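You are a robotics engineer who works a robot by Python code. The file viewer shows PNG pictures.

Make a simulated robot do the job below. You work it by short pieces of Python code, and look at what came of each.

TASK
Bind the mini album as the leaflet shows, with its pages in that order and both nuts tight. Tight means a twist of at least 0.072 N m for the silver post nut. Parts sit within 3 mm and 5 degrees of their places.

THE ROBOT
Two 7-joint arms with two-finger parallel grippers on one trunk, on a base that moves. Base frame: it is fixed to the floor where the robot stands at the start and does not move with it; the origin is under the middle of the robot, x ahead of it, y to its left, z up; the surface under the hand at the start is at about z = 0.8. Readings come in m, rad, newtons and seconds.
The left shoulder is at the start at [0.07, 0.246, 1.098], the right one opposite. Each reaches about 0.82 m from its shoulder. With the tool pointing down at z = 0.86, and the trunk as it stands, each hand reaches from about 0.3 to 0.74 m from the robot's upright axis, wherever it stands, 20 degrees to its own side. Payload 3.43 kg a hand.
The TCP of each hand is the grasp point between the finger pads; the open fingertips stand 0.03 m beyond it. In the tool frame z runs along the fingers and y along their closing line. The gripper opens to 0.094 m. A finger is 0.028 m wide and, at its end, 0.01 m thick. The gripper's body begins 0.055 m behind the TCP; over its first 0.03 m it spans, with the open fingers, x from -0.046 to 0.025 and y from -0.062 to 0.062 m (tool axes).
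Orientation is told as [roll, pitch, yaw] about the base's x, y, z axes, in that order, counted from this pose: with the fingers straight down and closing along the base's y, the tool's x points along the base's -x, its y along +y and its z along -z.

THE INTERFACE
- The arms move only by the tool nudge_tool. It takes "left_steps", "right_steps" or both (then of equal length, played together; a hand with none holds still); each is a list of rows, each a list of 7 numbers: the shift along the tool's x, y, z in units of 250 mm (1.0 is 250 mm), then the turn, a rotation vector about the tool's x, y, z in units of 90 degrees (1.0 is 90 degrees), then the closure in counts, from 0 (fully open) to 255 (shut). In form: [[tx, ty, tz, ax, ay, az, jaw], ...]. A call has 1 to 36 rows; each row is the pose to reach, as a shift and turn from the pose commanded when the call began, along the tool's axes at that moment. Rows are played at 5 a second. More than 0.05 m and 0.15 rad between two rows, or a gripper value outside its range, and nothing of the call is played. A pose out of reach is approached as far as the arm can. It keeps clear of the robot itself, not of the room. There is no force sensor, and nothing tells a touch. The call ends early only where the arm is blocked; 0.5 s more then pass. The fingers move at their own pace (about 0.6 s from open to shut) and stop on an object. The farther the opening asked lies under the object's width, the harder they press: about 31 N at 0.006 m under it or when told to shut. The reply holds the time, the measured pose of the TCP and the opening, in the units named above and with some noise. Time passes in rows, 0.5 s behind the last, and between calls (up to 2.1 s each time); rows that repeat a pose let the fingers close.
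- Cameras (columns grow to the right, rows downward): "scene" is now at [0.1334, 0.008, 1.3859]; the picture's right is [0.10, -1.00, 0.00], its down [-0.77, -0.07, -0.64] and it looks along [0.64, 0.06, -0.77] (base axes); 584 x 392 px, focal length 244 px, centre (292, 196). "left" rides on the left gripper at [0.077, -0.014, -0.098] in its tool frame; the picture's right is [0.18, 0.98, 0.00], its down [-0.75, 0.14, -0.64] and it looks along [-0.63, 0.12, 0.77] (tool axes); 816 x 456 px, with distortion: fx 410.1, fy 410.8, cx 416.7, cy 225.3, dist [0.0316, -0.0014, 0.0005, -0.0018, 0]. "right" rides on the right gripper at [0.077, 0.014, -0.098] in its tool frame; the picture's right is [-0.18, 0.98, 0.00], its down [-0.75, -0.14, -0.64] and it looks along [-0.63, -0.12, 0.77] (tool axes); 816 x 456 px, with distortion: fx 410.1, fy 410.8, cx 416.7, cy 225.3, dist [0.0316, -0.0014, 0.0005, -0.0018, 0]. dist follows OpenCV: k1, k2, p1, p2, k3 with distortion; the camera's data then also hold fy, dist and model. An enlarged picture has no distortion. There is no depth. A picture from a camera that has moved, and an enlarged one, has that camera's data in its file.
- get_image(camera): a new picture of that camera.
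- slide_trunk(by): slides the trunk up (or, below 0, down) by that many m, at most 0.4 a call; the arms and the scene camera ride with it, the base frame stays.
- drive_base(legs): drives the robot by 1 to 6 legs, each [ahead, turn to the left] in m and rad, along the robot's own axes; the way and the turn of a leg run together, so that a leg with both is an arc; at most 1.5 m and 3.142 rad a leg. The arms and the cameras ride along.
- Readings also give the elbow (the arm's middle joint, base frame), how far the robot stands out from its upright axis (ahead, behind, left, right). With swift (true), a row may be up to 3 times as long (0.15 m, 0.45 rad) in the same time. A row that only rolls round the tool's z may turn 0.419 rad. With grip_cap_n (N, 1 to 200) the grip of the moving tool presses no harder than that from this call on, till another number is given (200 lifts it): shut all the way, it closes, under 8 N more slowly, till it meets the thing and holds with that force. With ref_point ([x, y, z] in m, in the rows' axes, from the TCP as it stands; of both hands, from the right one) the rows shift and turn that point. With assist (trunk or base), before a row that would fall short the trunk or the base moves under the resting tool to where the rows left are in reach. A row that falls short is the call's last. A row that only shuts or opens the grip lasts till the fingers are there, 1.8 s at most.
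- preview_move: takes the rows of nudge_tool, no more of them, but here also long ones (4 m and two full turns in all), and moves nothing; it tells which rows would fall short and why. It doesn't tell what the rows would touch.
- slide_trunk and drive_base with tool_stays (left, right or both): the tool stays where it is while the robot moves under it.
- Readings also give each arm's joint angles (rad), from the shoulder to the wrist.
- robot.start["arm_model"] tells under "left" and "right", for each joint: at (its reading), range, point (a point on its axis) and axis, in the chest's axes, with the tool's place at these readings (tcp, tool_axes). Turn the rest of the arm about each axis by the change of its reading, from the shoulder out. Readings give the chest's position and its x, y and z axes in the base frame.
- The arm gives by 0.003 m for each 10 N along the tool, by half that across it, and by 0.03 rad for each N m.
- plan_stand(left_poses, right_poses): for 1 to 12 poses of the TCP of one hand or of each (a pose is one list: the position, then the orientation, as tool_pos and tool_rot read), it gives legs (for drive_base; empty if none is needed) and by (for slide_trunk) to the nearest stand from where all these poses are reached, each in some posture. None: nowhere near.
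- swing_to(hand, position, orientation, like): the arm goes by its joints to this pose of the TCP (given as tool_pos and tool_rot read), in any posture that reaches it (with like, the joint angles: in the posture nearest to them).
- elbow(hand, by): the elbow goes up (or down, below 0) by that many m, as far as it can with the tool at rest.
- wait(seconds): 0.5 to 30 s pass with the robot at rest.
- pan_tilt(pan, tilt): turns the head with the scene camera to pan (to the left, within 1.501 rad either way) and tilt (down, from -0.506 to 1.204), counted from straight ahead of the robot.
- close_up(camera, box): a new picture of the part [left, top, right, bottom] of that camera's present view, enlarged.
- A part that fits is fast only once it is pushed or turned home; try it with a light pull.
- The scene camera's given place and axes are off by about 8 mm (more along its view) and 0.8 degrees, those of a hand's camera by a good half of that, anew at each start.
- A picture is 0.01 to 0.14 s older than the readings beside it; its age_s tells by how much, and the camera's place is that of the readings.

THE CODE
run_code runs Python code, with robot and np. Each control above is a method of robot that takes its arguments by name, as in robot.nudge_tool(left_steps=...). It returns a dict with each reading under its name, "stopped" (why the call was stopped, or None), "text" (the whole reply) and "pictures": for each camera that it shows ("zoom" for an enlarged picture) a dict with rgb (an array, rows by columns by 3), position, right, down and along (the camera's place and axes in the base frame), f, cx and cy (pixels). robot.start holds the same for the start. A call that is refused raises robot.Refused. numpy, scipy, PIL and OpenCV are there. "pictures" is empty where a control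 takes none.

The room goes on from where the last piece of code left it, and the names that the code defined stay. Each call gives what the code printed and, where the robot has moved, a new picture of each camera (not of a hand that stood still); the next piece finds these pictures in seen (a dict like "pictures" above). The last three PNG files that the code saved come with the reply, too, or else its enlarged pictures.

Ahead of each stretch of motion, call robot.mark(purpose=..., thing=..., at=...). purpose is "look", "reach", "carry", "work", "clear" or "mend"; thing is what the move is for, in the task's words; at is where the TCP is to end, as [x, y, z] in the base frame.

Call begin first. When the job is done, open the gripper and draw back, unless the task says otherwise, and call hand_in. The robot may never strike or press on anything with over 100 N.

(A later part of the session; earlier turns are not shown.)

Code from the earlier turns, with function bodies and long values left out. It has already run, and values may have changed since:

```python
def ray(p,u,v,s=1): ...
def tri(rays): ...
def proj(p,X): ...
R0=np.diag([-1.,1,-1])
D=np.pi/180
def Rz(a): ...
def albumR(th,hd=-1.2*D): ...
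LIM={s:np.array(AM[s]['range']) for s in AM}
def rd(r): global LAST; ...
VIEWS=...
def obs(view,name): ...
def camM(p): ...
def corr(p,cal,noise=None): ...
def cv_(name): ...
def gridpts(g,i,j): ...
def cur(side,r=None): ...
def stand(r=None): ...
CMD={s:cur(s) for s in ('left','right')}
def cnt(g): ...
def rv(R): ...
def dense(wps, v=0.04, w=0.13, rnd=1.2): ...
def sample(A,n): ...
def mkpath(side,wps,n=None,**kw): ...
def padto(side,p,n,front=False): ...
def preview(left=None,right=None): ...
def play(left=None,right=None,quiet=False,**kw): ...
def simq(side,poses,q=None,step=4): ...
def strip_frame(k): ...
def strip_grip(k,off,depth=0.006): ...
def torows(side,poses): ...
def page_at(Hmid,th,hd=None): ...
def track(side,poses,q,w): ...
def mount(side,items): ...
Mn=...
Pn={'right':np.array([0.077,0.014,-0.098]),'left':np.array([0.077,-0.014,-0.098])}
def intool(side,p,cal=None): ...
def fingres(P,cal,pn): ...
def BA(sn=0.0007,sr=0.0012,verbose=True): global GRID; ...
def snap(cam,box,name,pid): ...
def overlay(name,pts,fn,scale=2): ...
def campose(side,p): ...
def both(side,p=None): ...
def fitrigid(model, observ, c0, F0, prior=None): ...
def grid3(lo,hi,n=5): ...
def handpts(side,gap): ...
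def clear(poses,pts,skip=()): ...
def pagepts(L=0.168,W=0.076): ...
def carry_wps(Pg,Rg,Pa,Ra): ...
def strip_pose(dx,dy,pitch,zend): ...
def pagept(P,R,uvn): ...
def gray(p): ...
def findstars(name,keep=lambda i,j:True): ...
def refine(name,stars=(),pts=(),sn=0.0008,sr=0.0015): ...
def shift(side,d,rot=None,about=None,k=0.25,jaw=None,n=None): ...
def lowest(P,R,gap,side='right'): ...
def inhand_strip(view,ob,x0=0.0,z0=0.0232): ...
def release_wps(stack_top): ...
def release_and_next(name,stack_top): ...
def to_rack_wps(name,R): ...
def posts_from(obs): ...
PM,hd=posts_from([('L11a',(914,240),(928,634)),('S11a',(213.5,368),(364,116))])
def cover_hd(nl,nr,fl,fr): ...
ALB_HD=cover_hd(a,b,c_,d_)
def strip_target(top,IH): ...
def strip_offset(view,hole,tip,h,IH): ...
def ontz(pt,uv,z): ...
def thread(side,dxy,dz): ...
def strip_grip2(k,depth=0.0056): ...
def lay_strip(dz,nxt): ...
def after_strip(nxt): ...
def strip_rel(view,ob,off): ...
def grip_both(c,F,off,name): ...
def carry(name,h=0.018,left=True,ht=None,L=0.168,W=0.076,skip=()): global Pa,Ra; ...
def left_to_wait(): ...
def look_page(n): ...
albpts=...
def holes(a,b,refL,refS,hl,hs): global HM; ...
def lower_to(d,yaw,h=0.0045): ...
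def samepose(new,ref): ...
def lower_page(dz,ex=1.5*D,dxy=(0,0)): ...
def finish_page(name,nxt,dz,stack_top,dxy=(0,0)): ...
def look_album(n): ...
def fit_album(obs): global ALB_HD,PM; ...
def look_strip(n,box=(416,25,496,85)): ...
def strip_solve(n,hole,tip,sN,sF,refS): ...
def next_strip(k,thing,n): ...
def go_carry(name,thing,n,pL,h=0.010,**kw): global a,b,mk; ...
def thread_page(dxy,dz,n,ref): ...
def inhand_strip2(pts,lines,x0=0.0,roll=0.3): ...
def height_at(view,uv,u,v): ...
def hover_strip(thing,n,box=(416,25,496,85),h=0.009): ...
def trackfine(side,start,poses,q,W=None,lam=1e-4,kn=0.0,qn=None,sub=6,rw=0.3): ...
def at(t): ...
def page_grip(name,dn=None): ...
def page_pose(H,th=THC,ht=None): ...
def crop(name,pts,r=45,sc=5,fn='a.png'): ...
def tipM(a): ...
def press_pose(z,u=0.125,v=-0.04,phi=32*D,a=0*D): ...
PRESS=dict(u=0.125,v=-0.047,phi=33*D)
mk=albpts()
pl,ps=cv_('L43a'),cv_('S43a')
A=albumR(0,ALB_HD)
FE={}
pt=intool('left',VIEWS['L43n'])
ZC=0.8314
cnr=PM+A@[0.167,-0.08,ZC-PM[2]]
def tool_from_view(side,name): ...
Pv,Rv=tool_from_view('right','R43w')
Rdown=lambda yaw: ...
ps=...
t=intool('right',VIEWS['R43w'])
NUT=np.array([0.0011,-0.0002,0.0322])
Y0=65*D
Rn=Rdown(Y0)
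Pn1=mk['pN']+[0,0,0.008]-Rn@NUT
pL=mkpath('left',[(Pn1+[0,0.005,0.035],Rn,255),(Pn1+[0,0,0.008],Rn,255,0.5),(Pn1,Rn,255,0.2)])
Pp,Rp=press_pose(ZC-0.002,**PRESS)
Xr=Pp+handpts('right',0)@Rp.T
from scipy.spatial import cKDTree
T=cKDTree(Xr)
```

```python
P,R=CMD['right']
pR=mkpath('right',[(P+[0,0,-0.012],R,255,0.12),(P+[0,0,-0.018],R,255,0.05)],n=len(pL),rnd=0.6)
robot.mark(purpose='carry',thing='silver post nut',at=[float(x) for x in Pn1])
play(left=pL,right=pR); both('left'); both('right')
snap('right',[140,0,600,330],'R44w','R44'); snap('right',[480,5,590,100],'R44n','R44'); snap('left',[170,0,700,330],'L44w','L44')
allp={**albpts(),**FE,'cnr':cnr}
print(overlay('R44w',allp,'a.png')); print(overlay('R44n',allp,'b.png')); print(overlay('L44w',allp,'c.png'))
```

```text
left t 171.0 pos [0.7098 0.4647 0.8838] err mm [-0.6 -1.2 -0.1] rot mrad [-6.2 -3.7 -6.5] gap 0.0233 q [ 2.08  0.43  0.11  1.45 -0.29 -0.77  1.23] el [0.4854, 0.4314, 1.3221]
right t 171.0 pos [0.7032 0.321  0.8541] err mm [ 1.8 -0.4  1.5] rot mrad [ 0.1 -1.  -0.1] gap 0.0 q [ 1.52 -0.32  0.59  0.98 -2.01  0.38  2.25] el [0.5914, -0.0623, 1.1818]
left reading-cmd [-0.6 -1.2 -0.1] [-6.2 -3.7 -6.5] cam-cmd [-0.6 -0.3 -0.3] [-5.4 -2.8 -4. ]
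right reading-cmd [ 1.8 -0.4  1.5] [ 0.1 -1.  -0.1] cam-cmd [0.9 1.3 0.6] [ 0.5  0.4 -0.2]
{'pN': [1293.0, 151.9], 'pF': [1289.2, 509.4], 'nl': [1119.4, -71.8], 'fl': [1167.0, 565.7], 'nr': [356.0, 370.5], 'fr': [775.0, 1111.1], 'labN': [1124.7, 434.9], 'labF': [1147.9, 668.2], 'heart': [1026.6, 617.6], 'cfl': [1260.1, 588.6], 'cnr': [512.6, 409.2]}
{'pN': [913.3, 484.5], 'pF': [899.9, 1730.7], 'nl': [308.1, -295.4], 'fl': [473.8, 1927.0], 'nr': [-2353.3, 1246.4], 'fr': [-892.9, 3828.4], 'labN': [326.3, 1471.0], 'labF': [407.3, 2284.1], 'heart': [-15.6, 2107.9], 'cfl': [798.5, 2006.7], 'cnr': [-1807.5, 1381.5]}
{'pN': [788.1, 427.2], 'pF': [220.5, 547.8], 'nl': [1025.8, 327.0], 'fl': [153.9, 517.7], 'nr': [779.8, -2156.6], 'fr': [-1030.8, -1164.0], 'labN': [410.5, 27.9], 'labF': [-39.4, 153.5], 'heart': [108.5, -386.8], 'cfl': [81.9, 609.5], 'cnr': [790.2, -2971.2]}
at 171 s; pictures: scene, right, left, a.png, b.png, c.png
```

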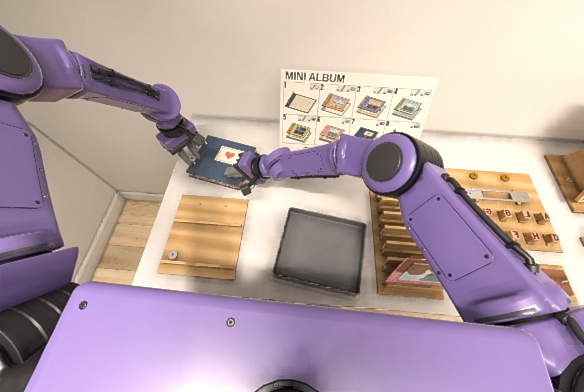

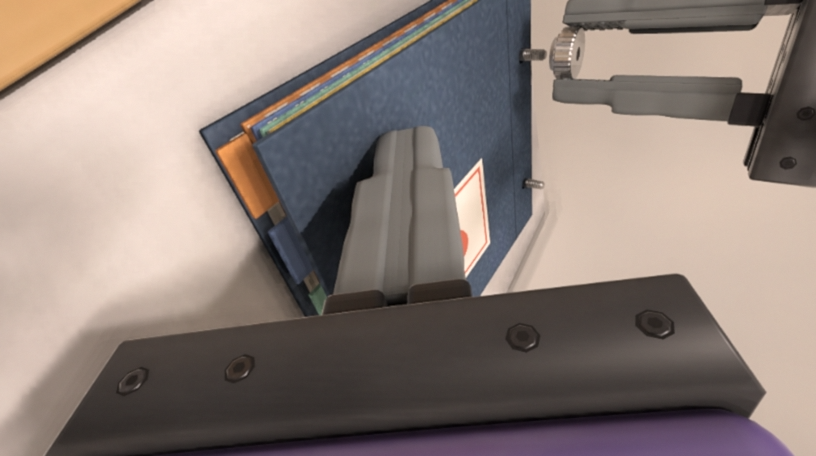

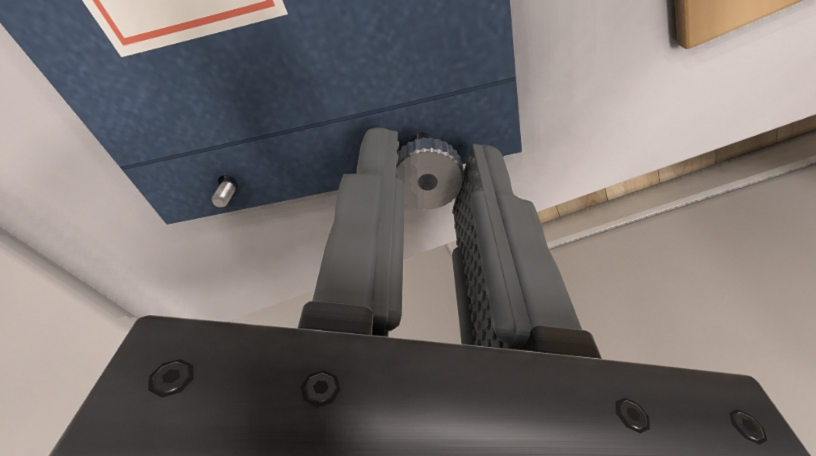

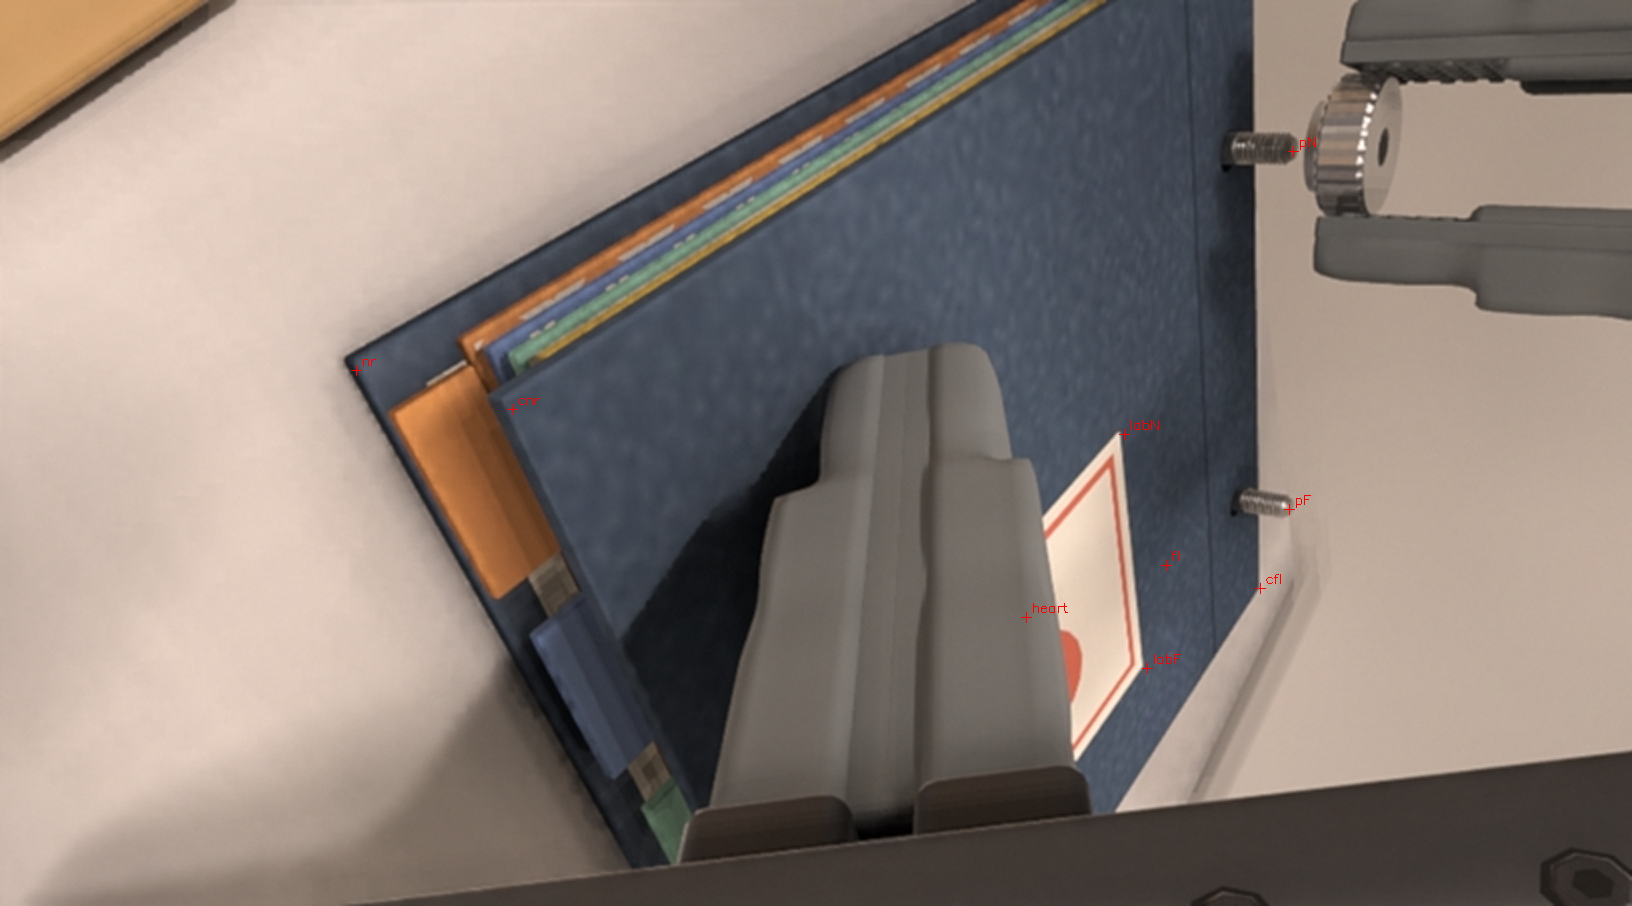

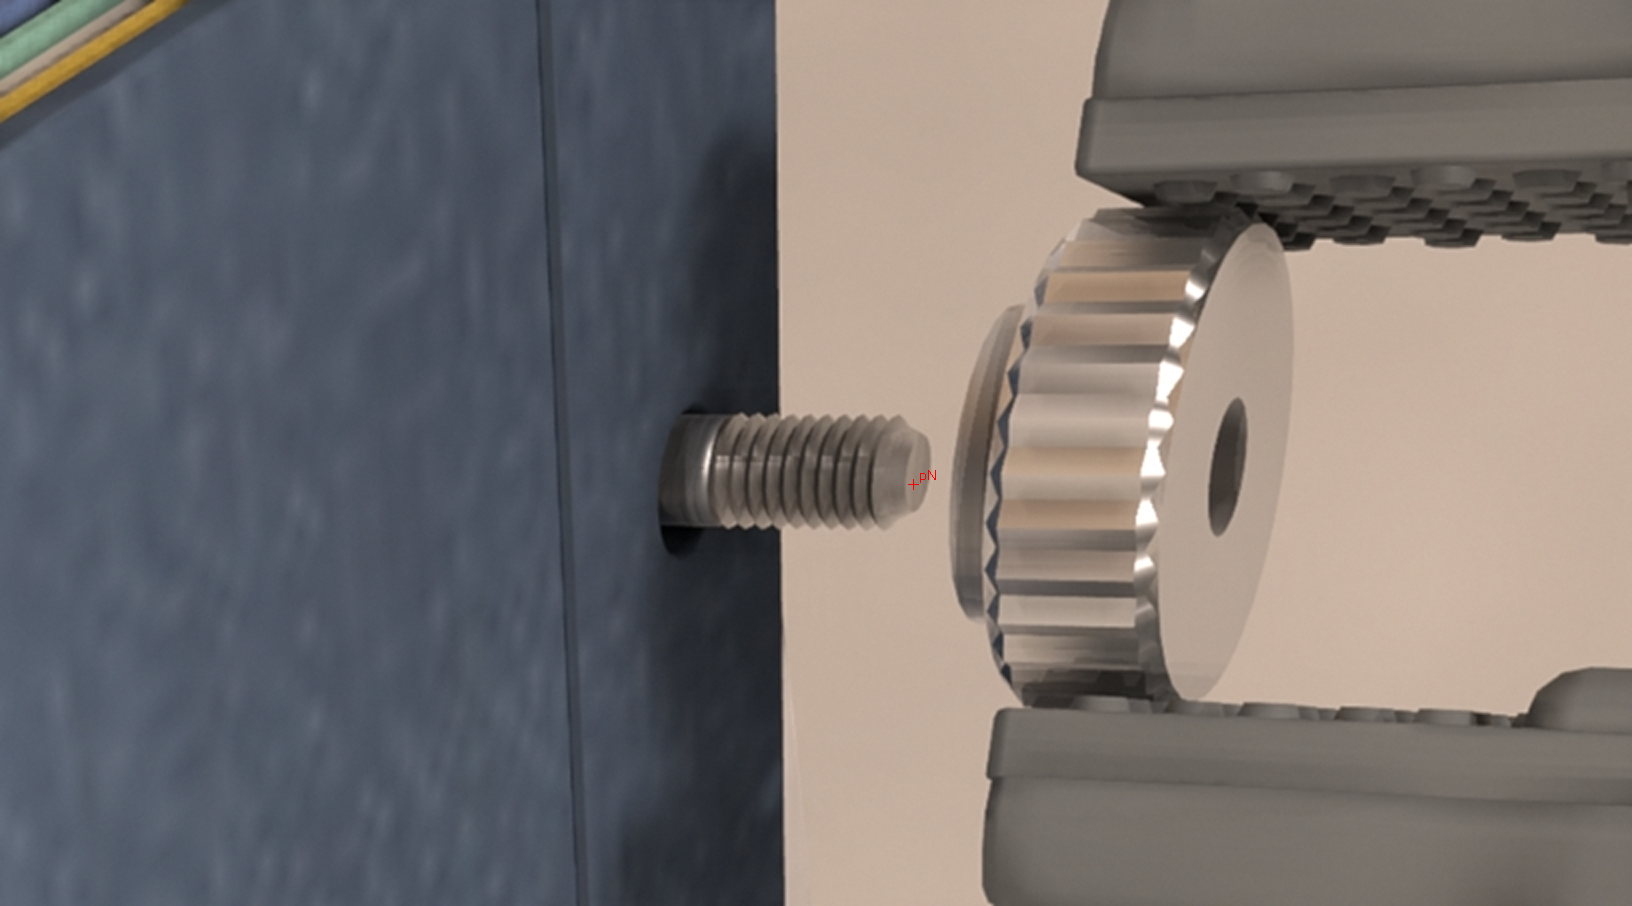

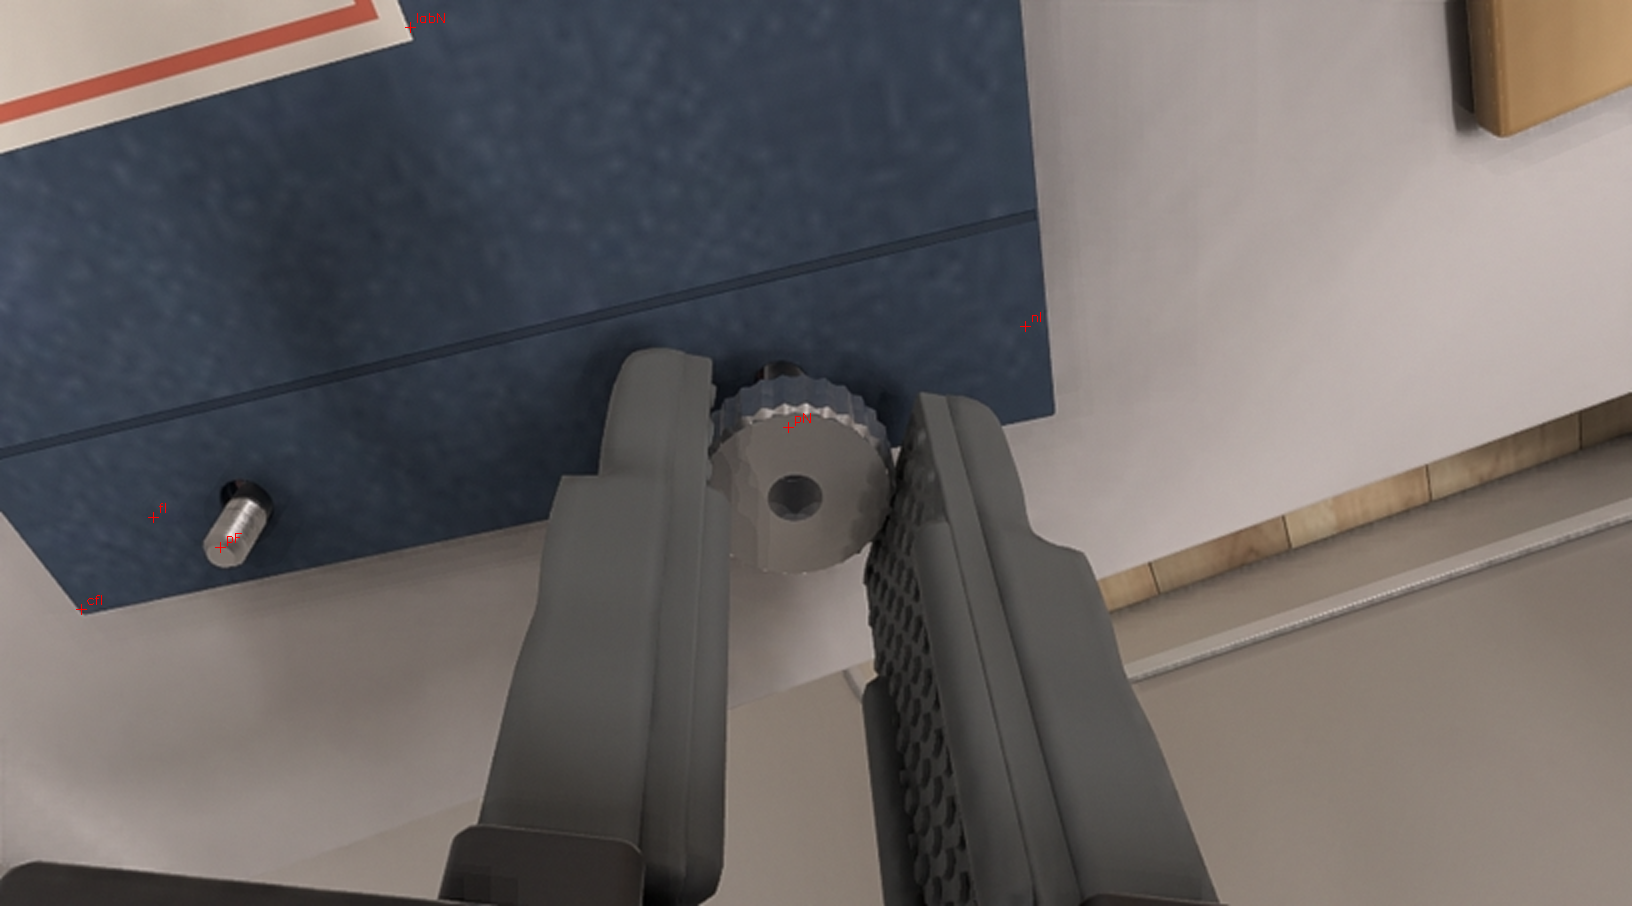

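```python
mk=albpts(); FE['cnl']=FE['cfl']-A[:,1]*0.1598
refine('R44w',[],[(mk['pN'],(1293,147.5)),(mk['pF'],(1288,505)),(FE['labN'],(1120,432)),(FE['labF'],(1143,668)),(mk['nr'],(346,357)),(FE['cfl'],(1260,588))],sn=0.003,sr=0.005)
samepose('R44n','R44w')
Pv,Rv=tool_from_view('right','R44w'); print('R vision - cmd',np.round((Pv-CMD['right'][0])*1e3,1),np.round(rv(Rv@CMD['right'][1].T)*1e3,1),'tip z',(Pv+Rv@[0,-0.0105,0.029])[2])
refine('L44w',[],[(mk['pF'],(224,551)),(FE['labN'],(413,41)),(FE['cfl'],(84,614)),(FE['cnl'],(1055,414))],sn=0.0015,sr=0.003)
Pl,Rl=tool_from_view('left','L44w'); print('L vision - cmd',np.round((Pl-CMD['left'][0])*1e3,1),np.round(rv(Rl@CMD['left'][1].T)*1e3,1))
H,e=tri([ray(cv_('L44w'),795,497.5,2),ray(cv_('R44n'),1227,466,2)]); print('nut top - tip',np.round((H-mk['pN'])*1e3,2),e[0]*2e3,'in tool',np.round(Rl.T@(H-Pl)*1e3,2))
def circ(c,r,n=24): return np.array([c+[r*np.cos(a),r*np.sin(a),0] for a in np.linspace(0,2*np.pi,n,endpoint=False)])
def drawc(name,cs,fn):
    from PIL import Image,ImageDraw
    im=Image.fromarray(VIEWS[name]['rgb']); im=im.resize((im.width*2,im.height*2),Image.BICUBIC); d=ImageDraw.Draw(im)
    for C in cs:
        uv=proj(cv_(name),C)*2; d.line([tuple(x) for x in np.r_[uv,uv[:1]]],fill='red')
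    im.save(fn)
drawc('R44n',[circ(mk['pN'],0.002),circ(mk['pN']+[0,0,ZC-PM[2]],0.004),circ(H,0.0033),circ(H,0.012),circ(H-[0,0,0.009],0.012),circ(H-[0,0,0.012],0.008)],'a.png')
drawc('L44w',[circ(mk['pN'],0.002),circ(mk['pN']+[0,0,ZC-PM[2]],0.003),circ(mk['pF'],0.002),circ(mk['pF']+[0,0,ZC-PM[2]],0.003),circ(H,0.0033),circ(H,0.012)],'b.png')
```

```text
R44w 6 noise [ 1.4  0.3  1.1 -5.4 -1.1  3.4] rms px 0.7
R vision - cmd [2.1 1.5 1.4] [-4.9 -0.8  3.2] tip z 0.8292760065011764
L44w 4 noise [-0.5 -1.4  1.3 -1.5  1.3  2.8] rms px 0.4
L vision - cmd [-1.4 -1.8  0.8] [-6.9 -1.5 -1.2]
nut top - tip [-1.09 -0.94 17.18] 0.21427765277037497 in tool [ 0.03 -0.02 23.79]
at 171 s; pictures: a.png, b.png
```

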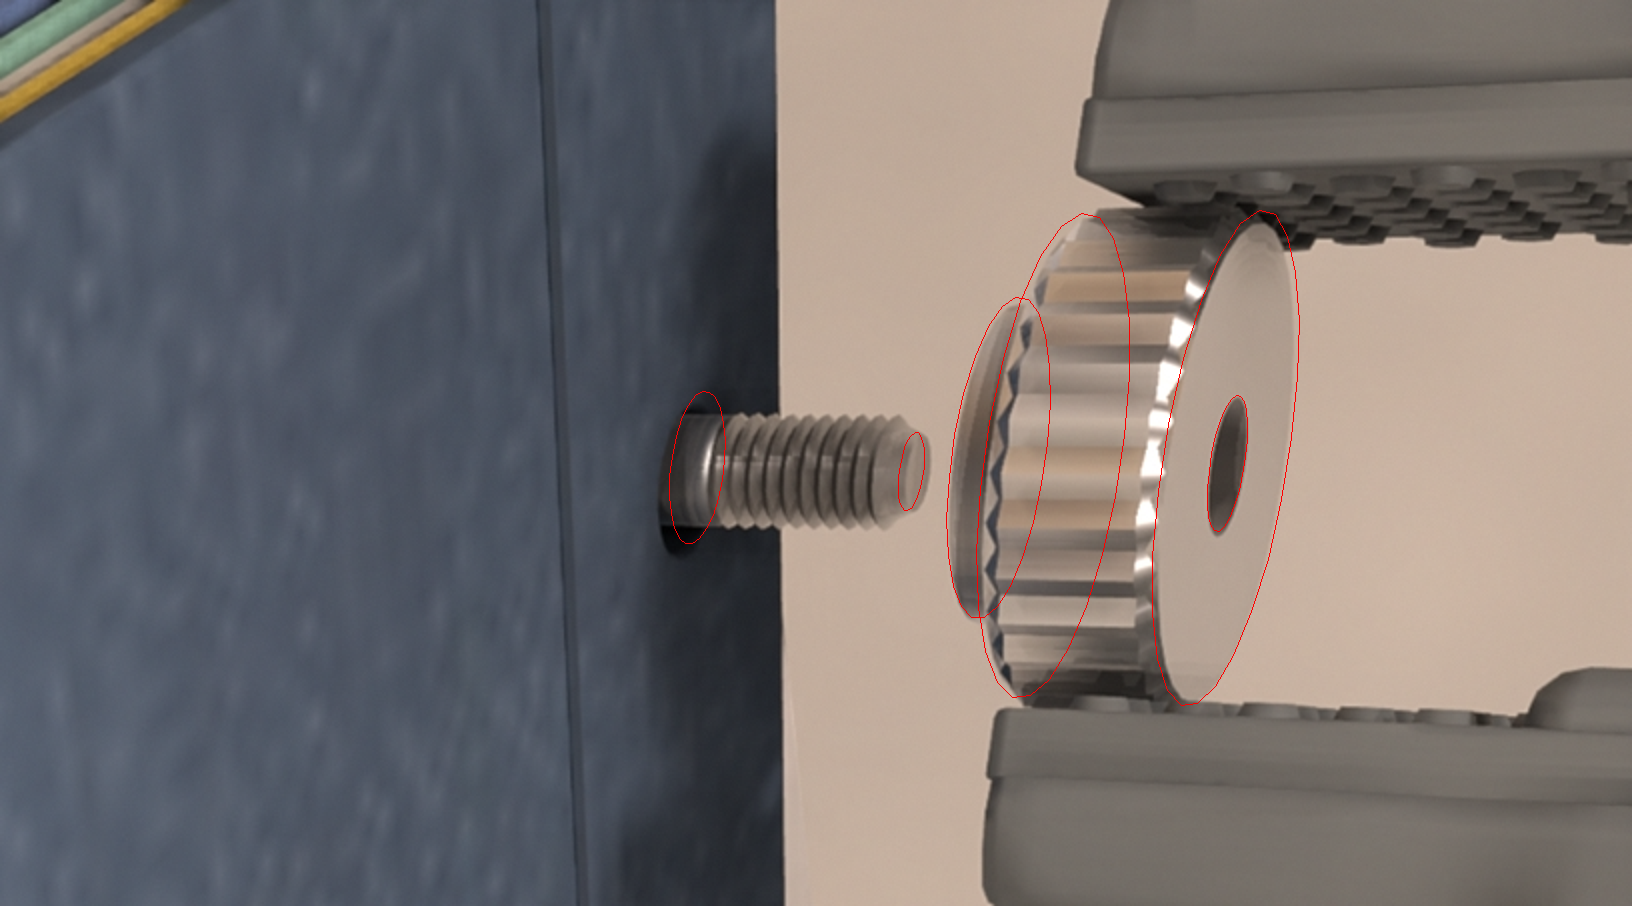

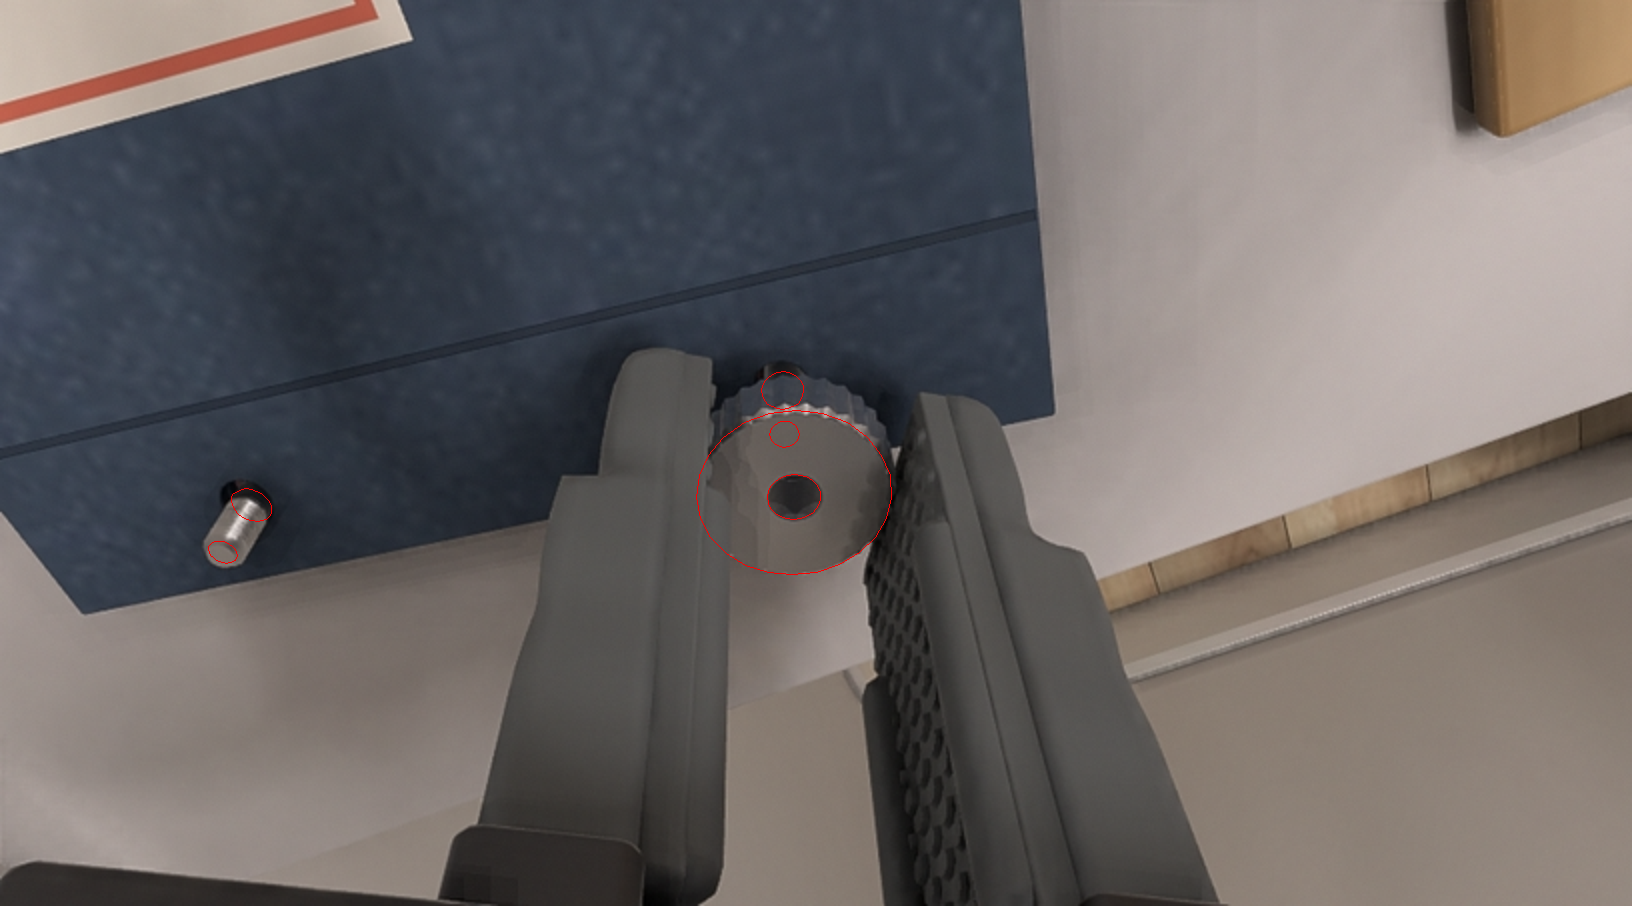

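```python
NZ=0.0238
P,R=CMD['left']
pL=mkpath('left',[(P+[0.0008,0.0006,-0.003],R,255,0.05),(P+[0.0008,0.0006,-0.0075],R,255,0.05)],rnd=0.5)
robot.mark(purpose='carry',thing='silver post nut',at=[float(x) for x in pL[-1][0]])
play(left=pL); both('left')
def look_nut(n,k='pN',ref='R44w'):
    box=[480,5,590,100] if k=='pN' else [485,140,595,235]
    snap('right',box,f'R{n}n',f'R{n}'); samepose(f'R{n}n',ref); return f'R{n}n'
v=look_nut(45)
T_=mk['pN']+[0,0,0.012]
drawc(v,[circ(mk['pN']+[0,0,ZC-PM[2]],0.004),circ(T_,0.0033),circ(T_,0.012),circ(mk['pN'],0.008)],'a.png')
```

```text
left t 172.2 pos [0.7109 0.4646 0.8781] err mm [-0.3 -1.9  1.7] rot mrad [-4.4 -4.6 -6.5] gap 0.0233 q [ 2.05  0.43  0.11  1.43 -0.29 -0.76  1.22] el [0.4889, 0.4307, 1.3173]
left reading-cmd [-0.3 -1.9  1.7] [-4.4 -4.6 -6.5] cam-cmd [ 0.7 -0.6  2.2] [-5.2 -2.1 -6.8]
at 172 s; pictures: scene, left, a.png
```

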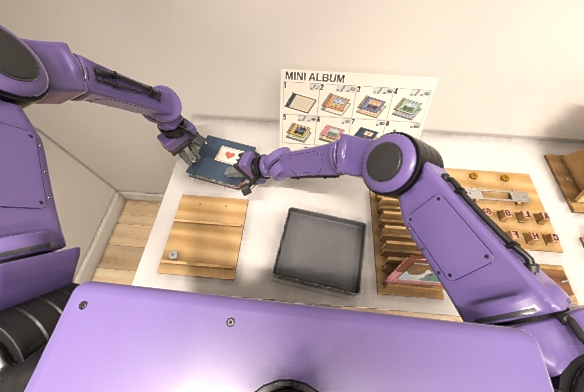

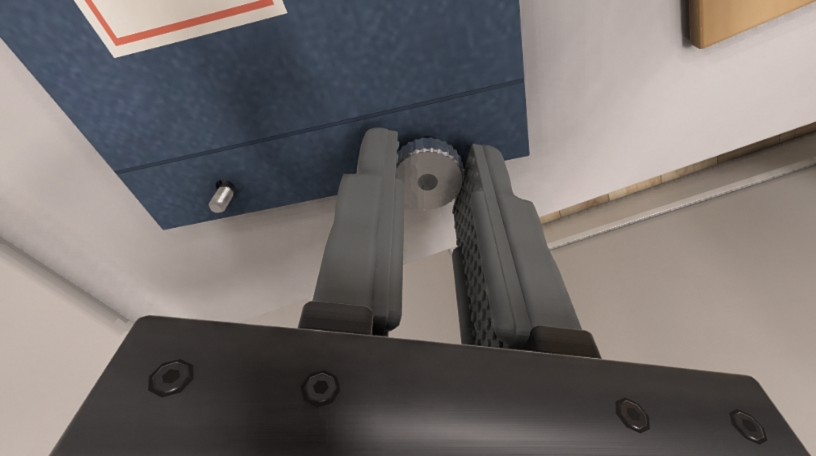

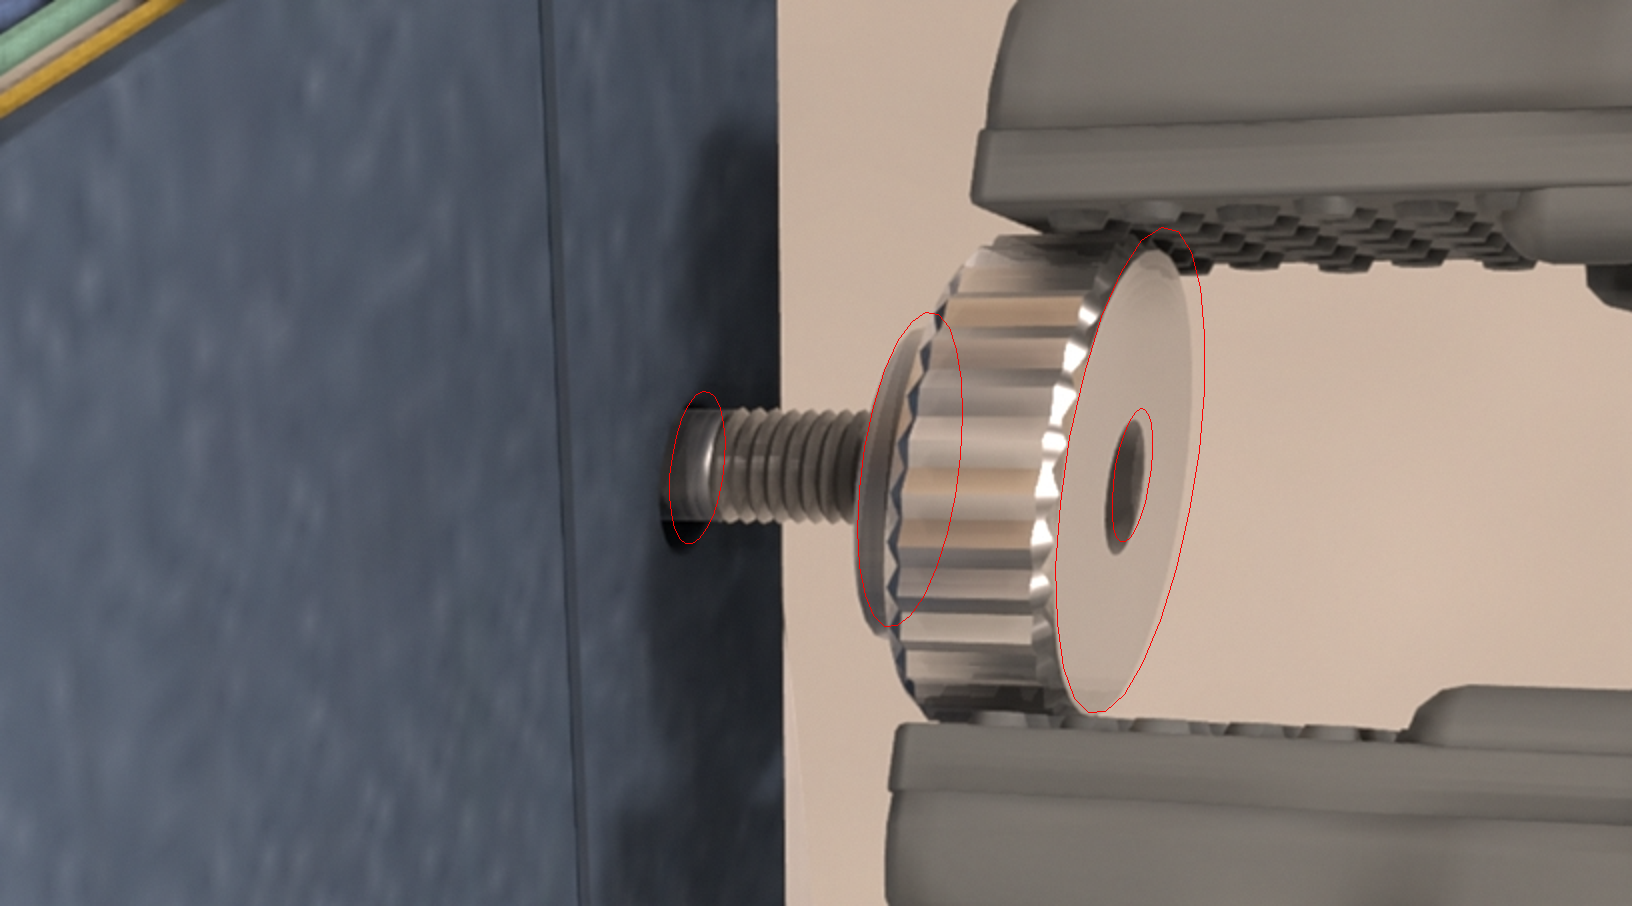

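```python
snap('right',[140,0,600,330],'R45w','R45'); samepose('R45w','R44w'); snap('left',[80,0,560,260],'L45w','L45')
allp={**albpts(),**FE,'cnr':cnr}
print(overlay('R45w',allp,'a.png'));print(overlay('L45w',allp,'b.png'))
d=VIEWS['R45w']['rgb'].astype(float)-VIEWS['R44w']['rgb'].astype(float)
from PIL import Image
Image.fromarray(np.clip(128+d*2,0,255).astype('uint8')).resize((1632,912)).save('c.png')
```

```text
{'pN': [1292.5, 148.3], 'pF': [1287.9, 507.9], 'nl': [1119.8, -76.4], 'fl': [1165.8, 564.4], 'nr': [345.6, 357.2], 'fr': [767.4, 1107.1], 'labN': [1121.8, 431.0], 'labF': [1144.8, 665.8], 'heart': [1021.9, 613.1], 'cfl': [1258.9, 587.7], 'cnl': [1254.1, -90.0], 'cnr': [500.1, 395.2]}
{'pN': [1185.9, 558.6], 'pF': [455.9, 714.2], 'nl': [1486.8, 426.0], 'fl': [371.3, 671.4], 'nr': [1185.9, -2854.7], 'fr': [-1186.0, -1503.8], 'labN': [699.1, 46.4], 'labF': [119.0, 210.0], 'heart': [305.6, -491.6], 'cfl': [279.2, 791.0], 'cnl': [1537.0, 528.7], 'cnr': [1214.2, -4041.7]}
at 172 s; pictures: a.png, b.png, c.png
```

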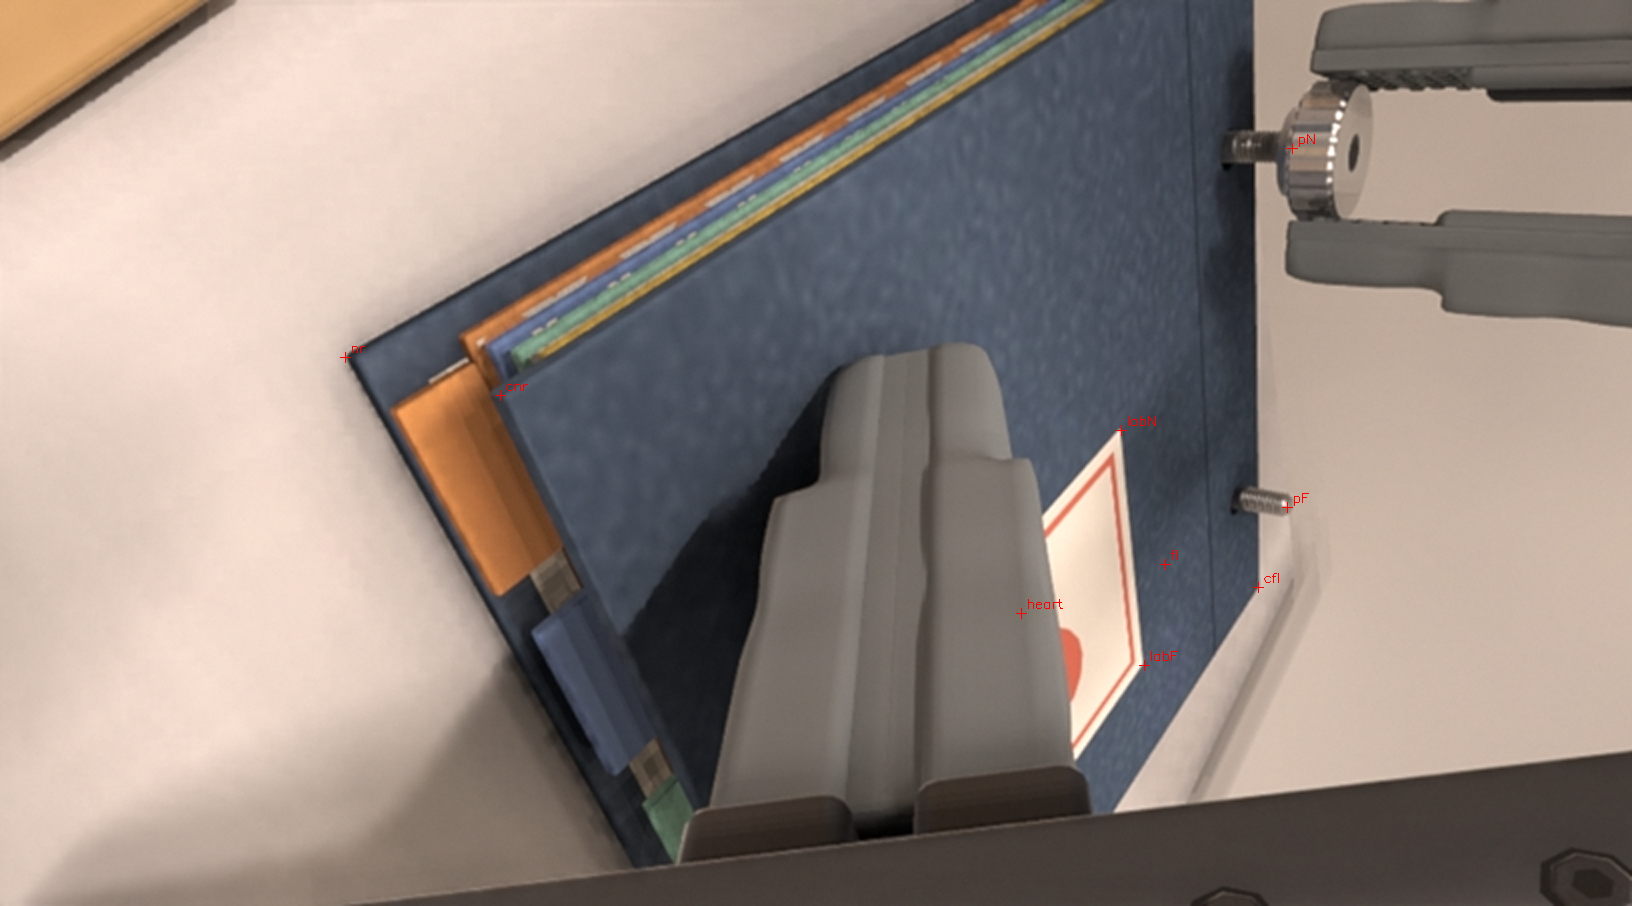

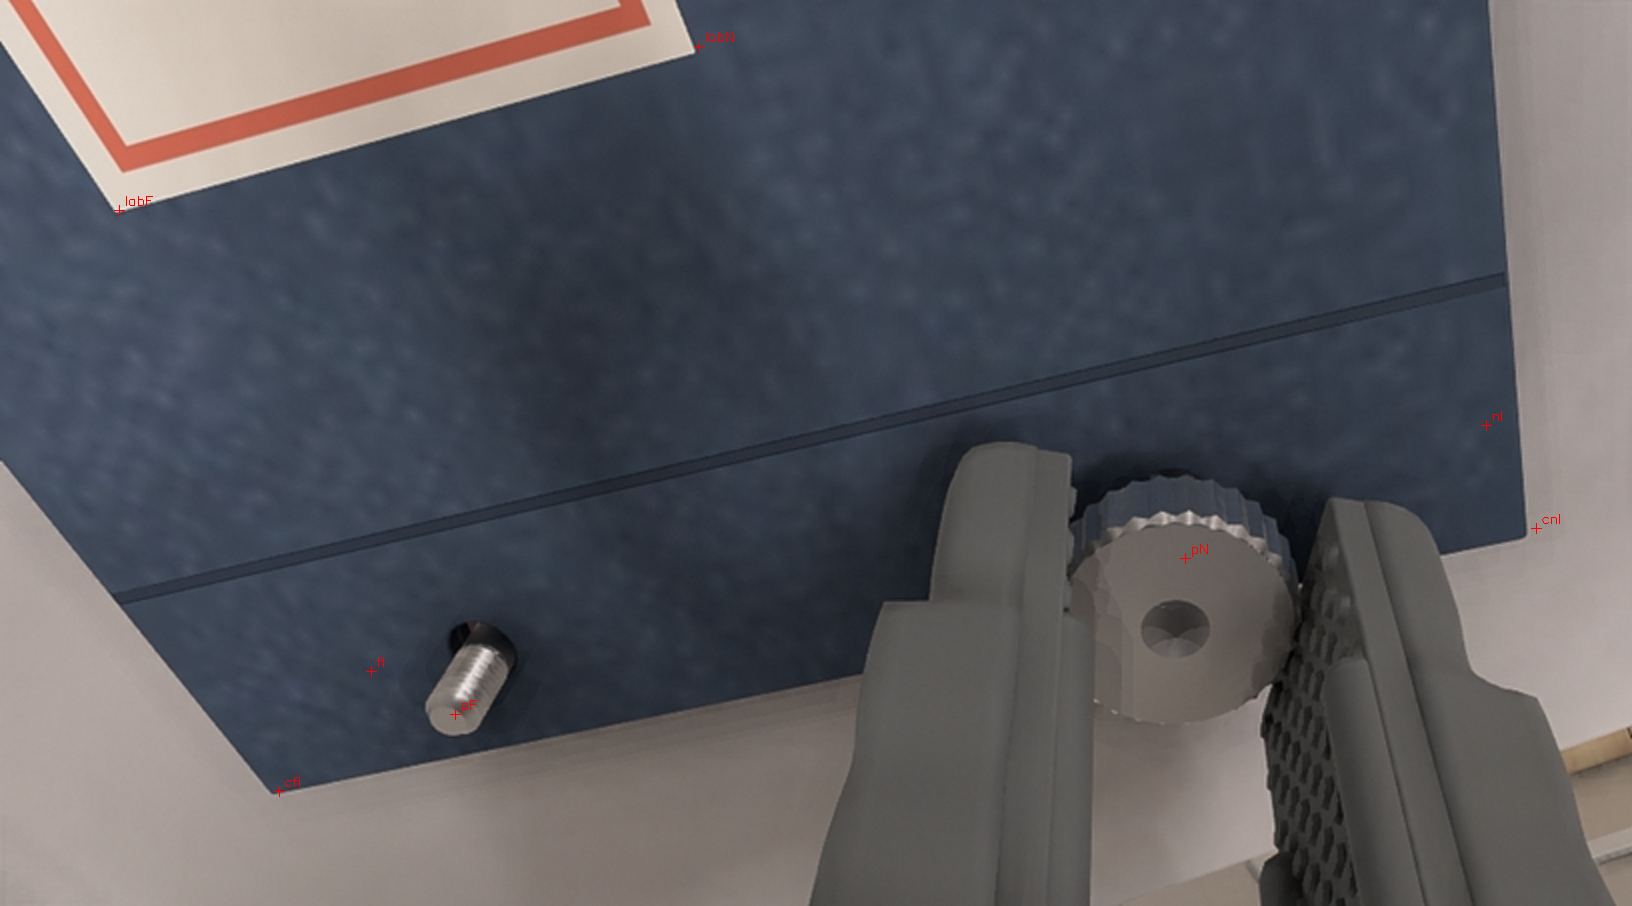

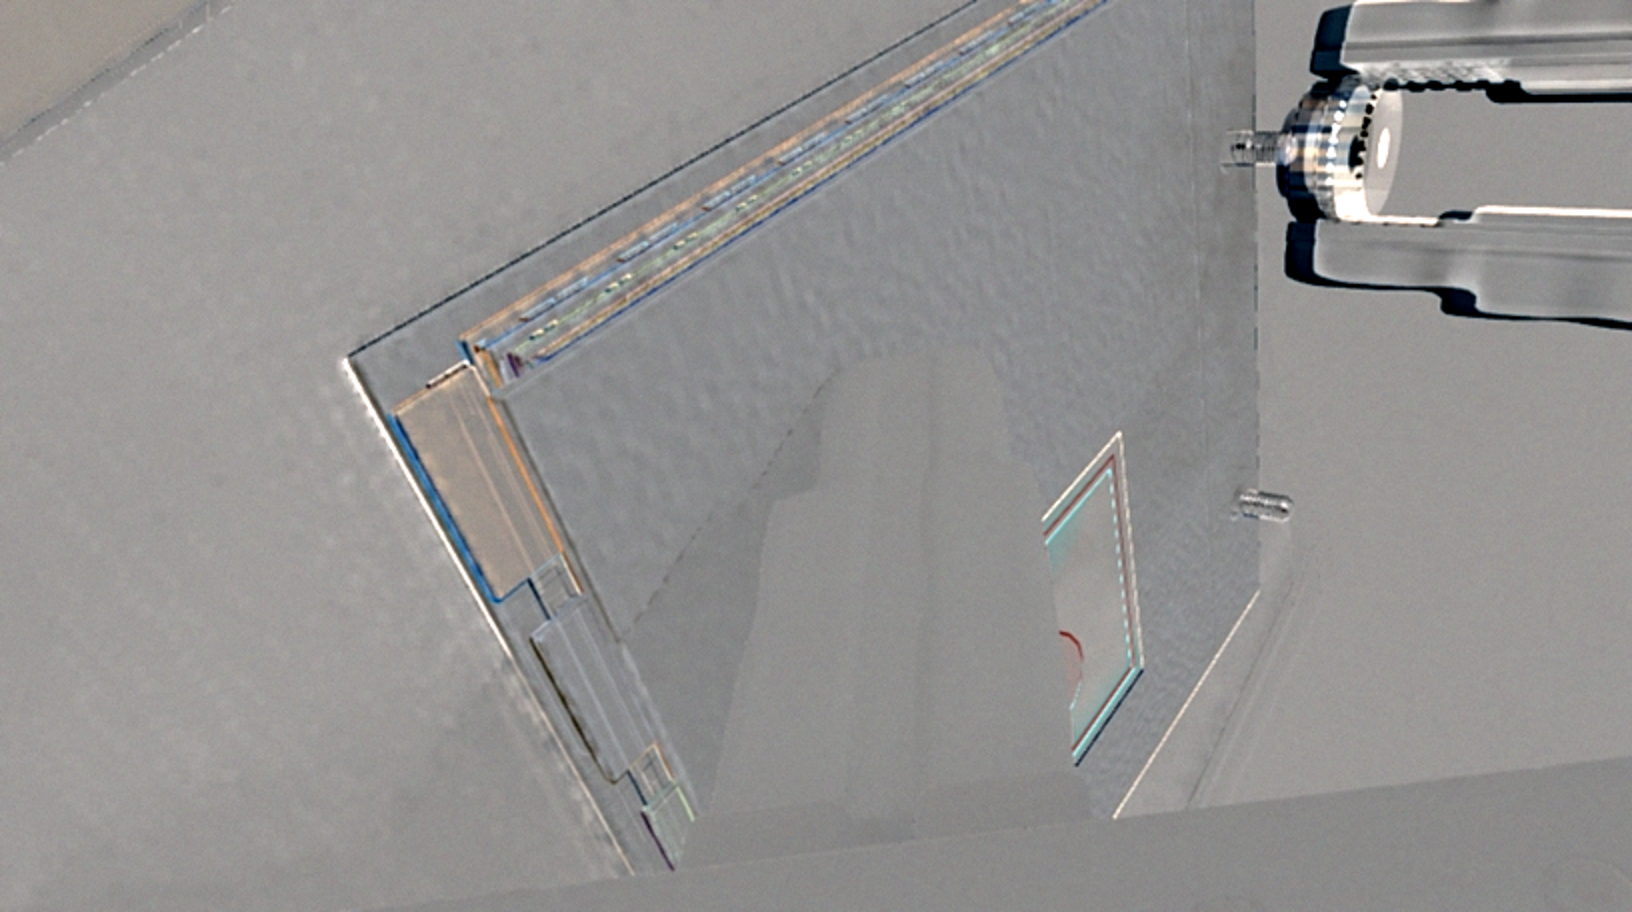

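```python
refine('L45w',[],[(mk['pF'],(452,719)),(FE['labN'],(695,53)),(FE['labF'],(116,214)),(FE['cfl'],(273,794)),(FE['cnl'],(1527,537))],sn=0.0015,sr=0.003)
Pl,Rl=tool_from_view('left','L45w'); print('L vision - cmd',np.round((Pl-CMD['left'][0])*1e3,1),np.round(rv(Rl@CMD['left'][1].T)*1e3,1))
print('nut top',np.round((Pl+Rl@[0,0,NZ]-mk['pN'])*1e3,2),'bottom',np.round((Pl+Rl@[0,0,NZ+0.012]-mk['pN'])*1e3,2))
H,e=tri([ray(cv_('L45w'),1176,629,2),ray(cv_('R45n'),1125,486+6,2)]); print('nut top - tip',np.round((H-mk['pN'])*1e3,2),e[0]*2e3,'in tool',np.round(Rl.T@(H-Pl)*1e3,2))
print(overlay('L45w',allp,'b.png'))
```

```text
L45w 5 noise [-0.4 -0.4  0.3 -2.2  1.3  4.2] rms px 0.49
L vision - cmd [-0.2 -1.2  2.3] [-7.4 -0.8 -2.6]
nut top [ 0.86  0.32 11.19] bottom [ 0.87  0.23 -0.8 ]
nut top - tip [ 0.75  0.03 11.65] 0.22886679169428656 in tool [ 0.31 -0.02 23.34]
{'pN': [1178.7, 565.2], 'pF': [450.2, 717.7], 'nl': [1479.1, 433.7], 'fl': [365.9, 674.3], 'nr': [1184.2, -2793.5], 'fr': [-1177.2, -1492.0], 'labN': [695.1, 54.5], 'labF': [115.8, 214.5], 'heart': [305.3, -480.1], 'cfl': [273.2, 793.7], 'cnl': [1528.3, 536.3], 'cnr': [1212.0, -3932.8]}
at 172 s; pictures: b.png
```

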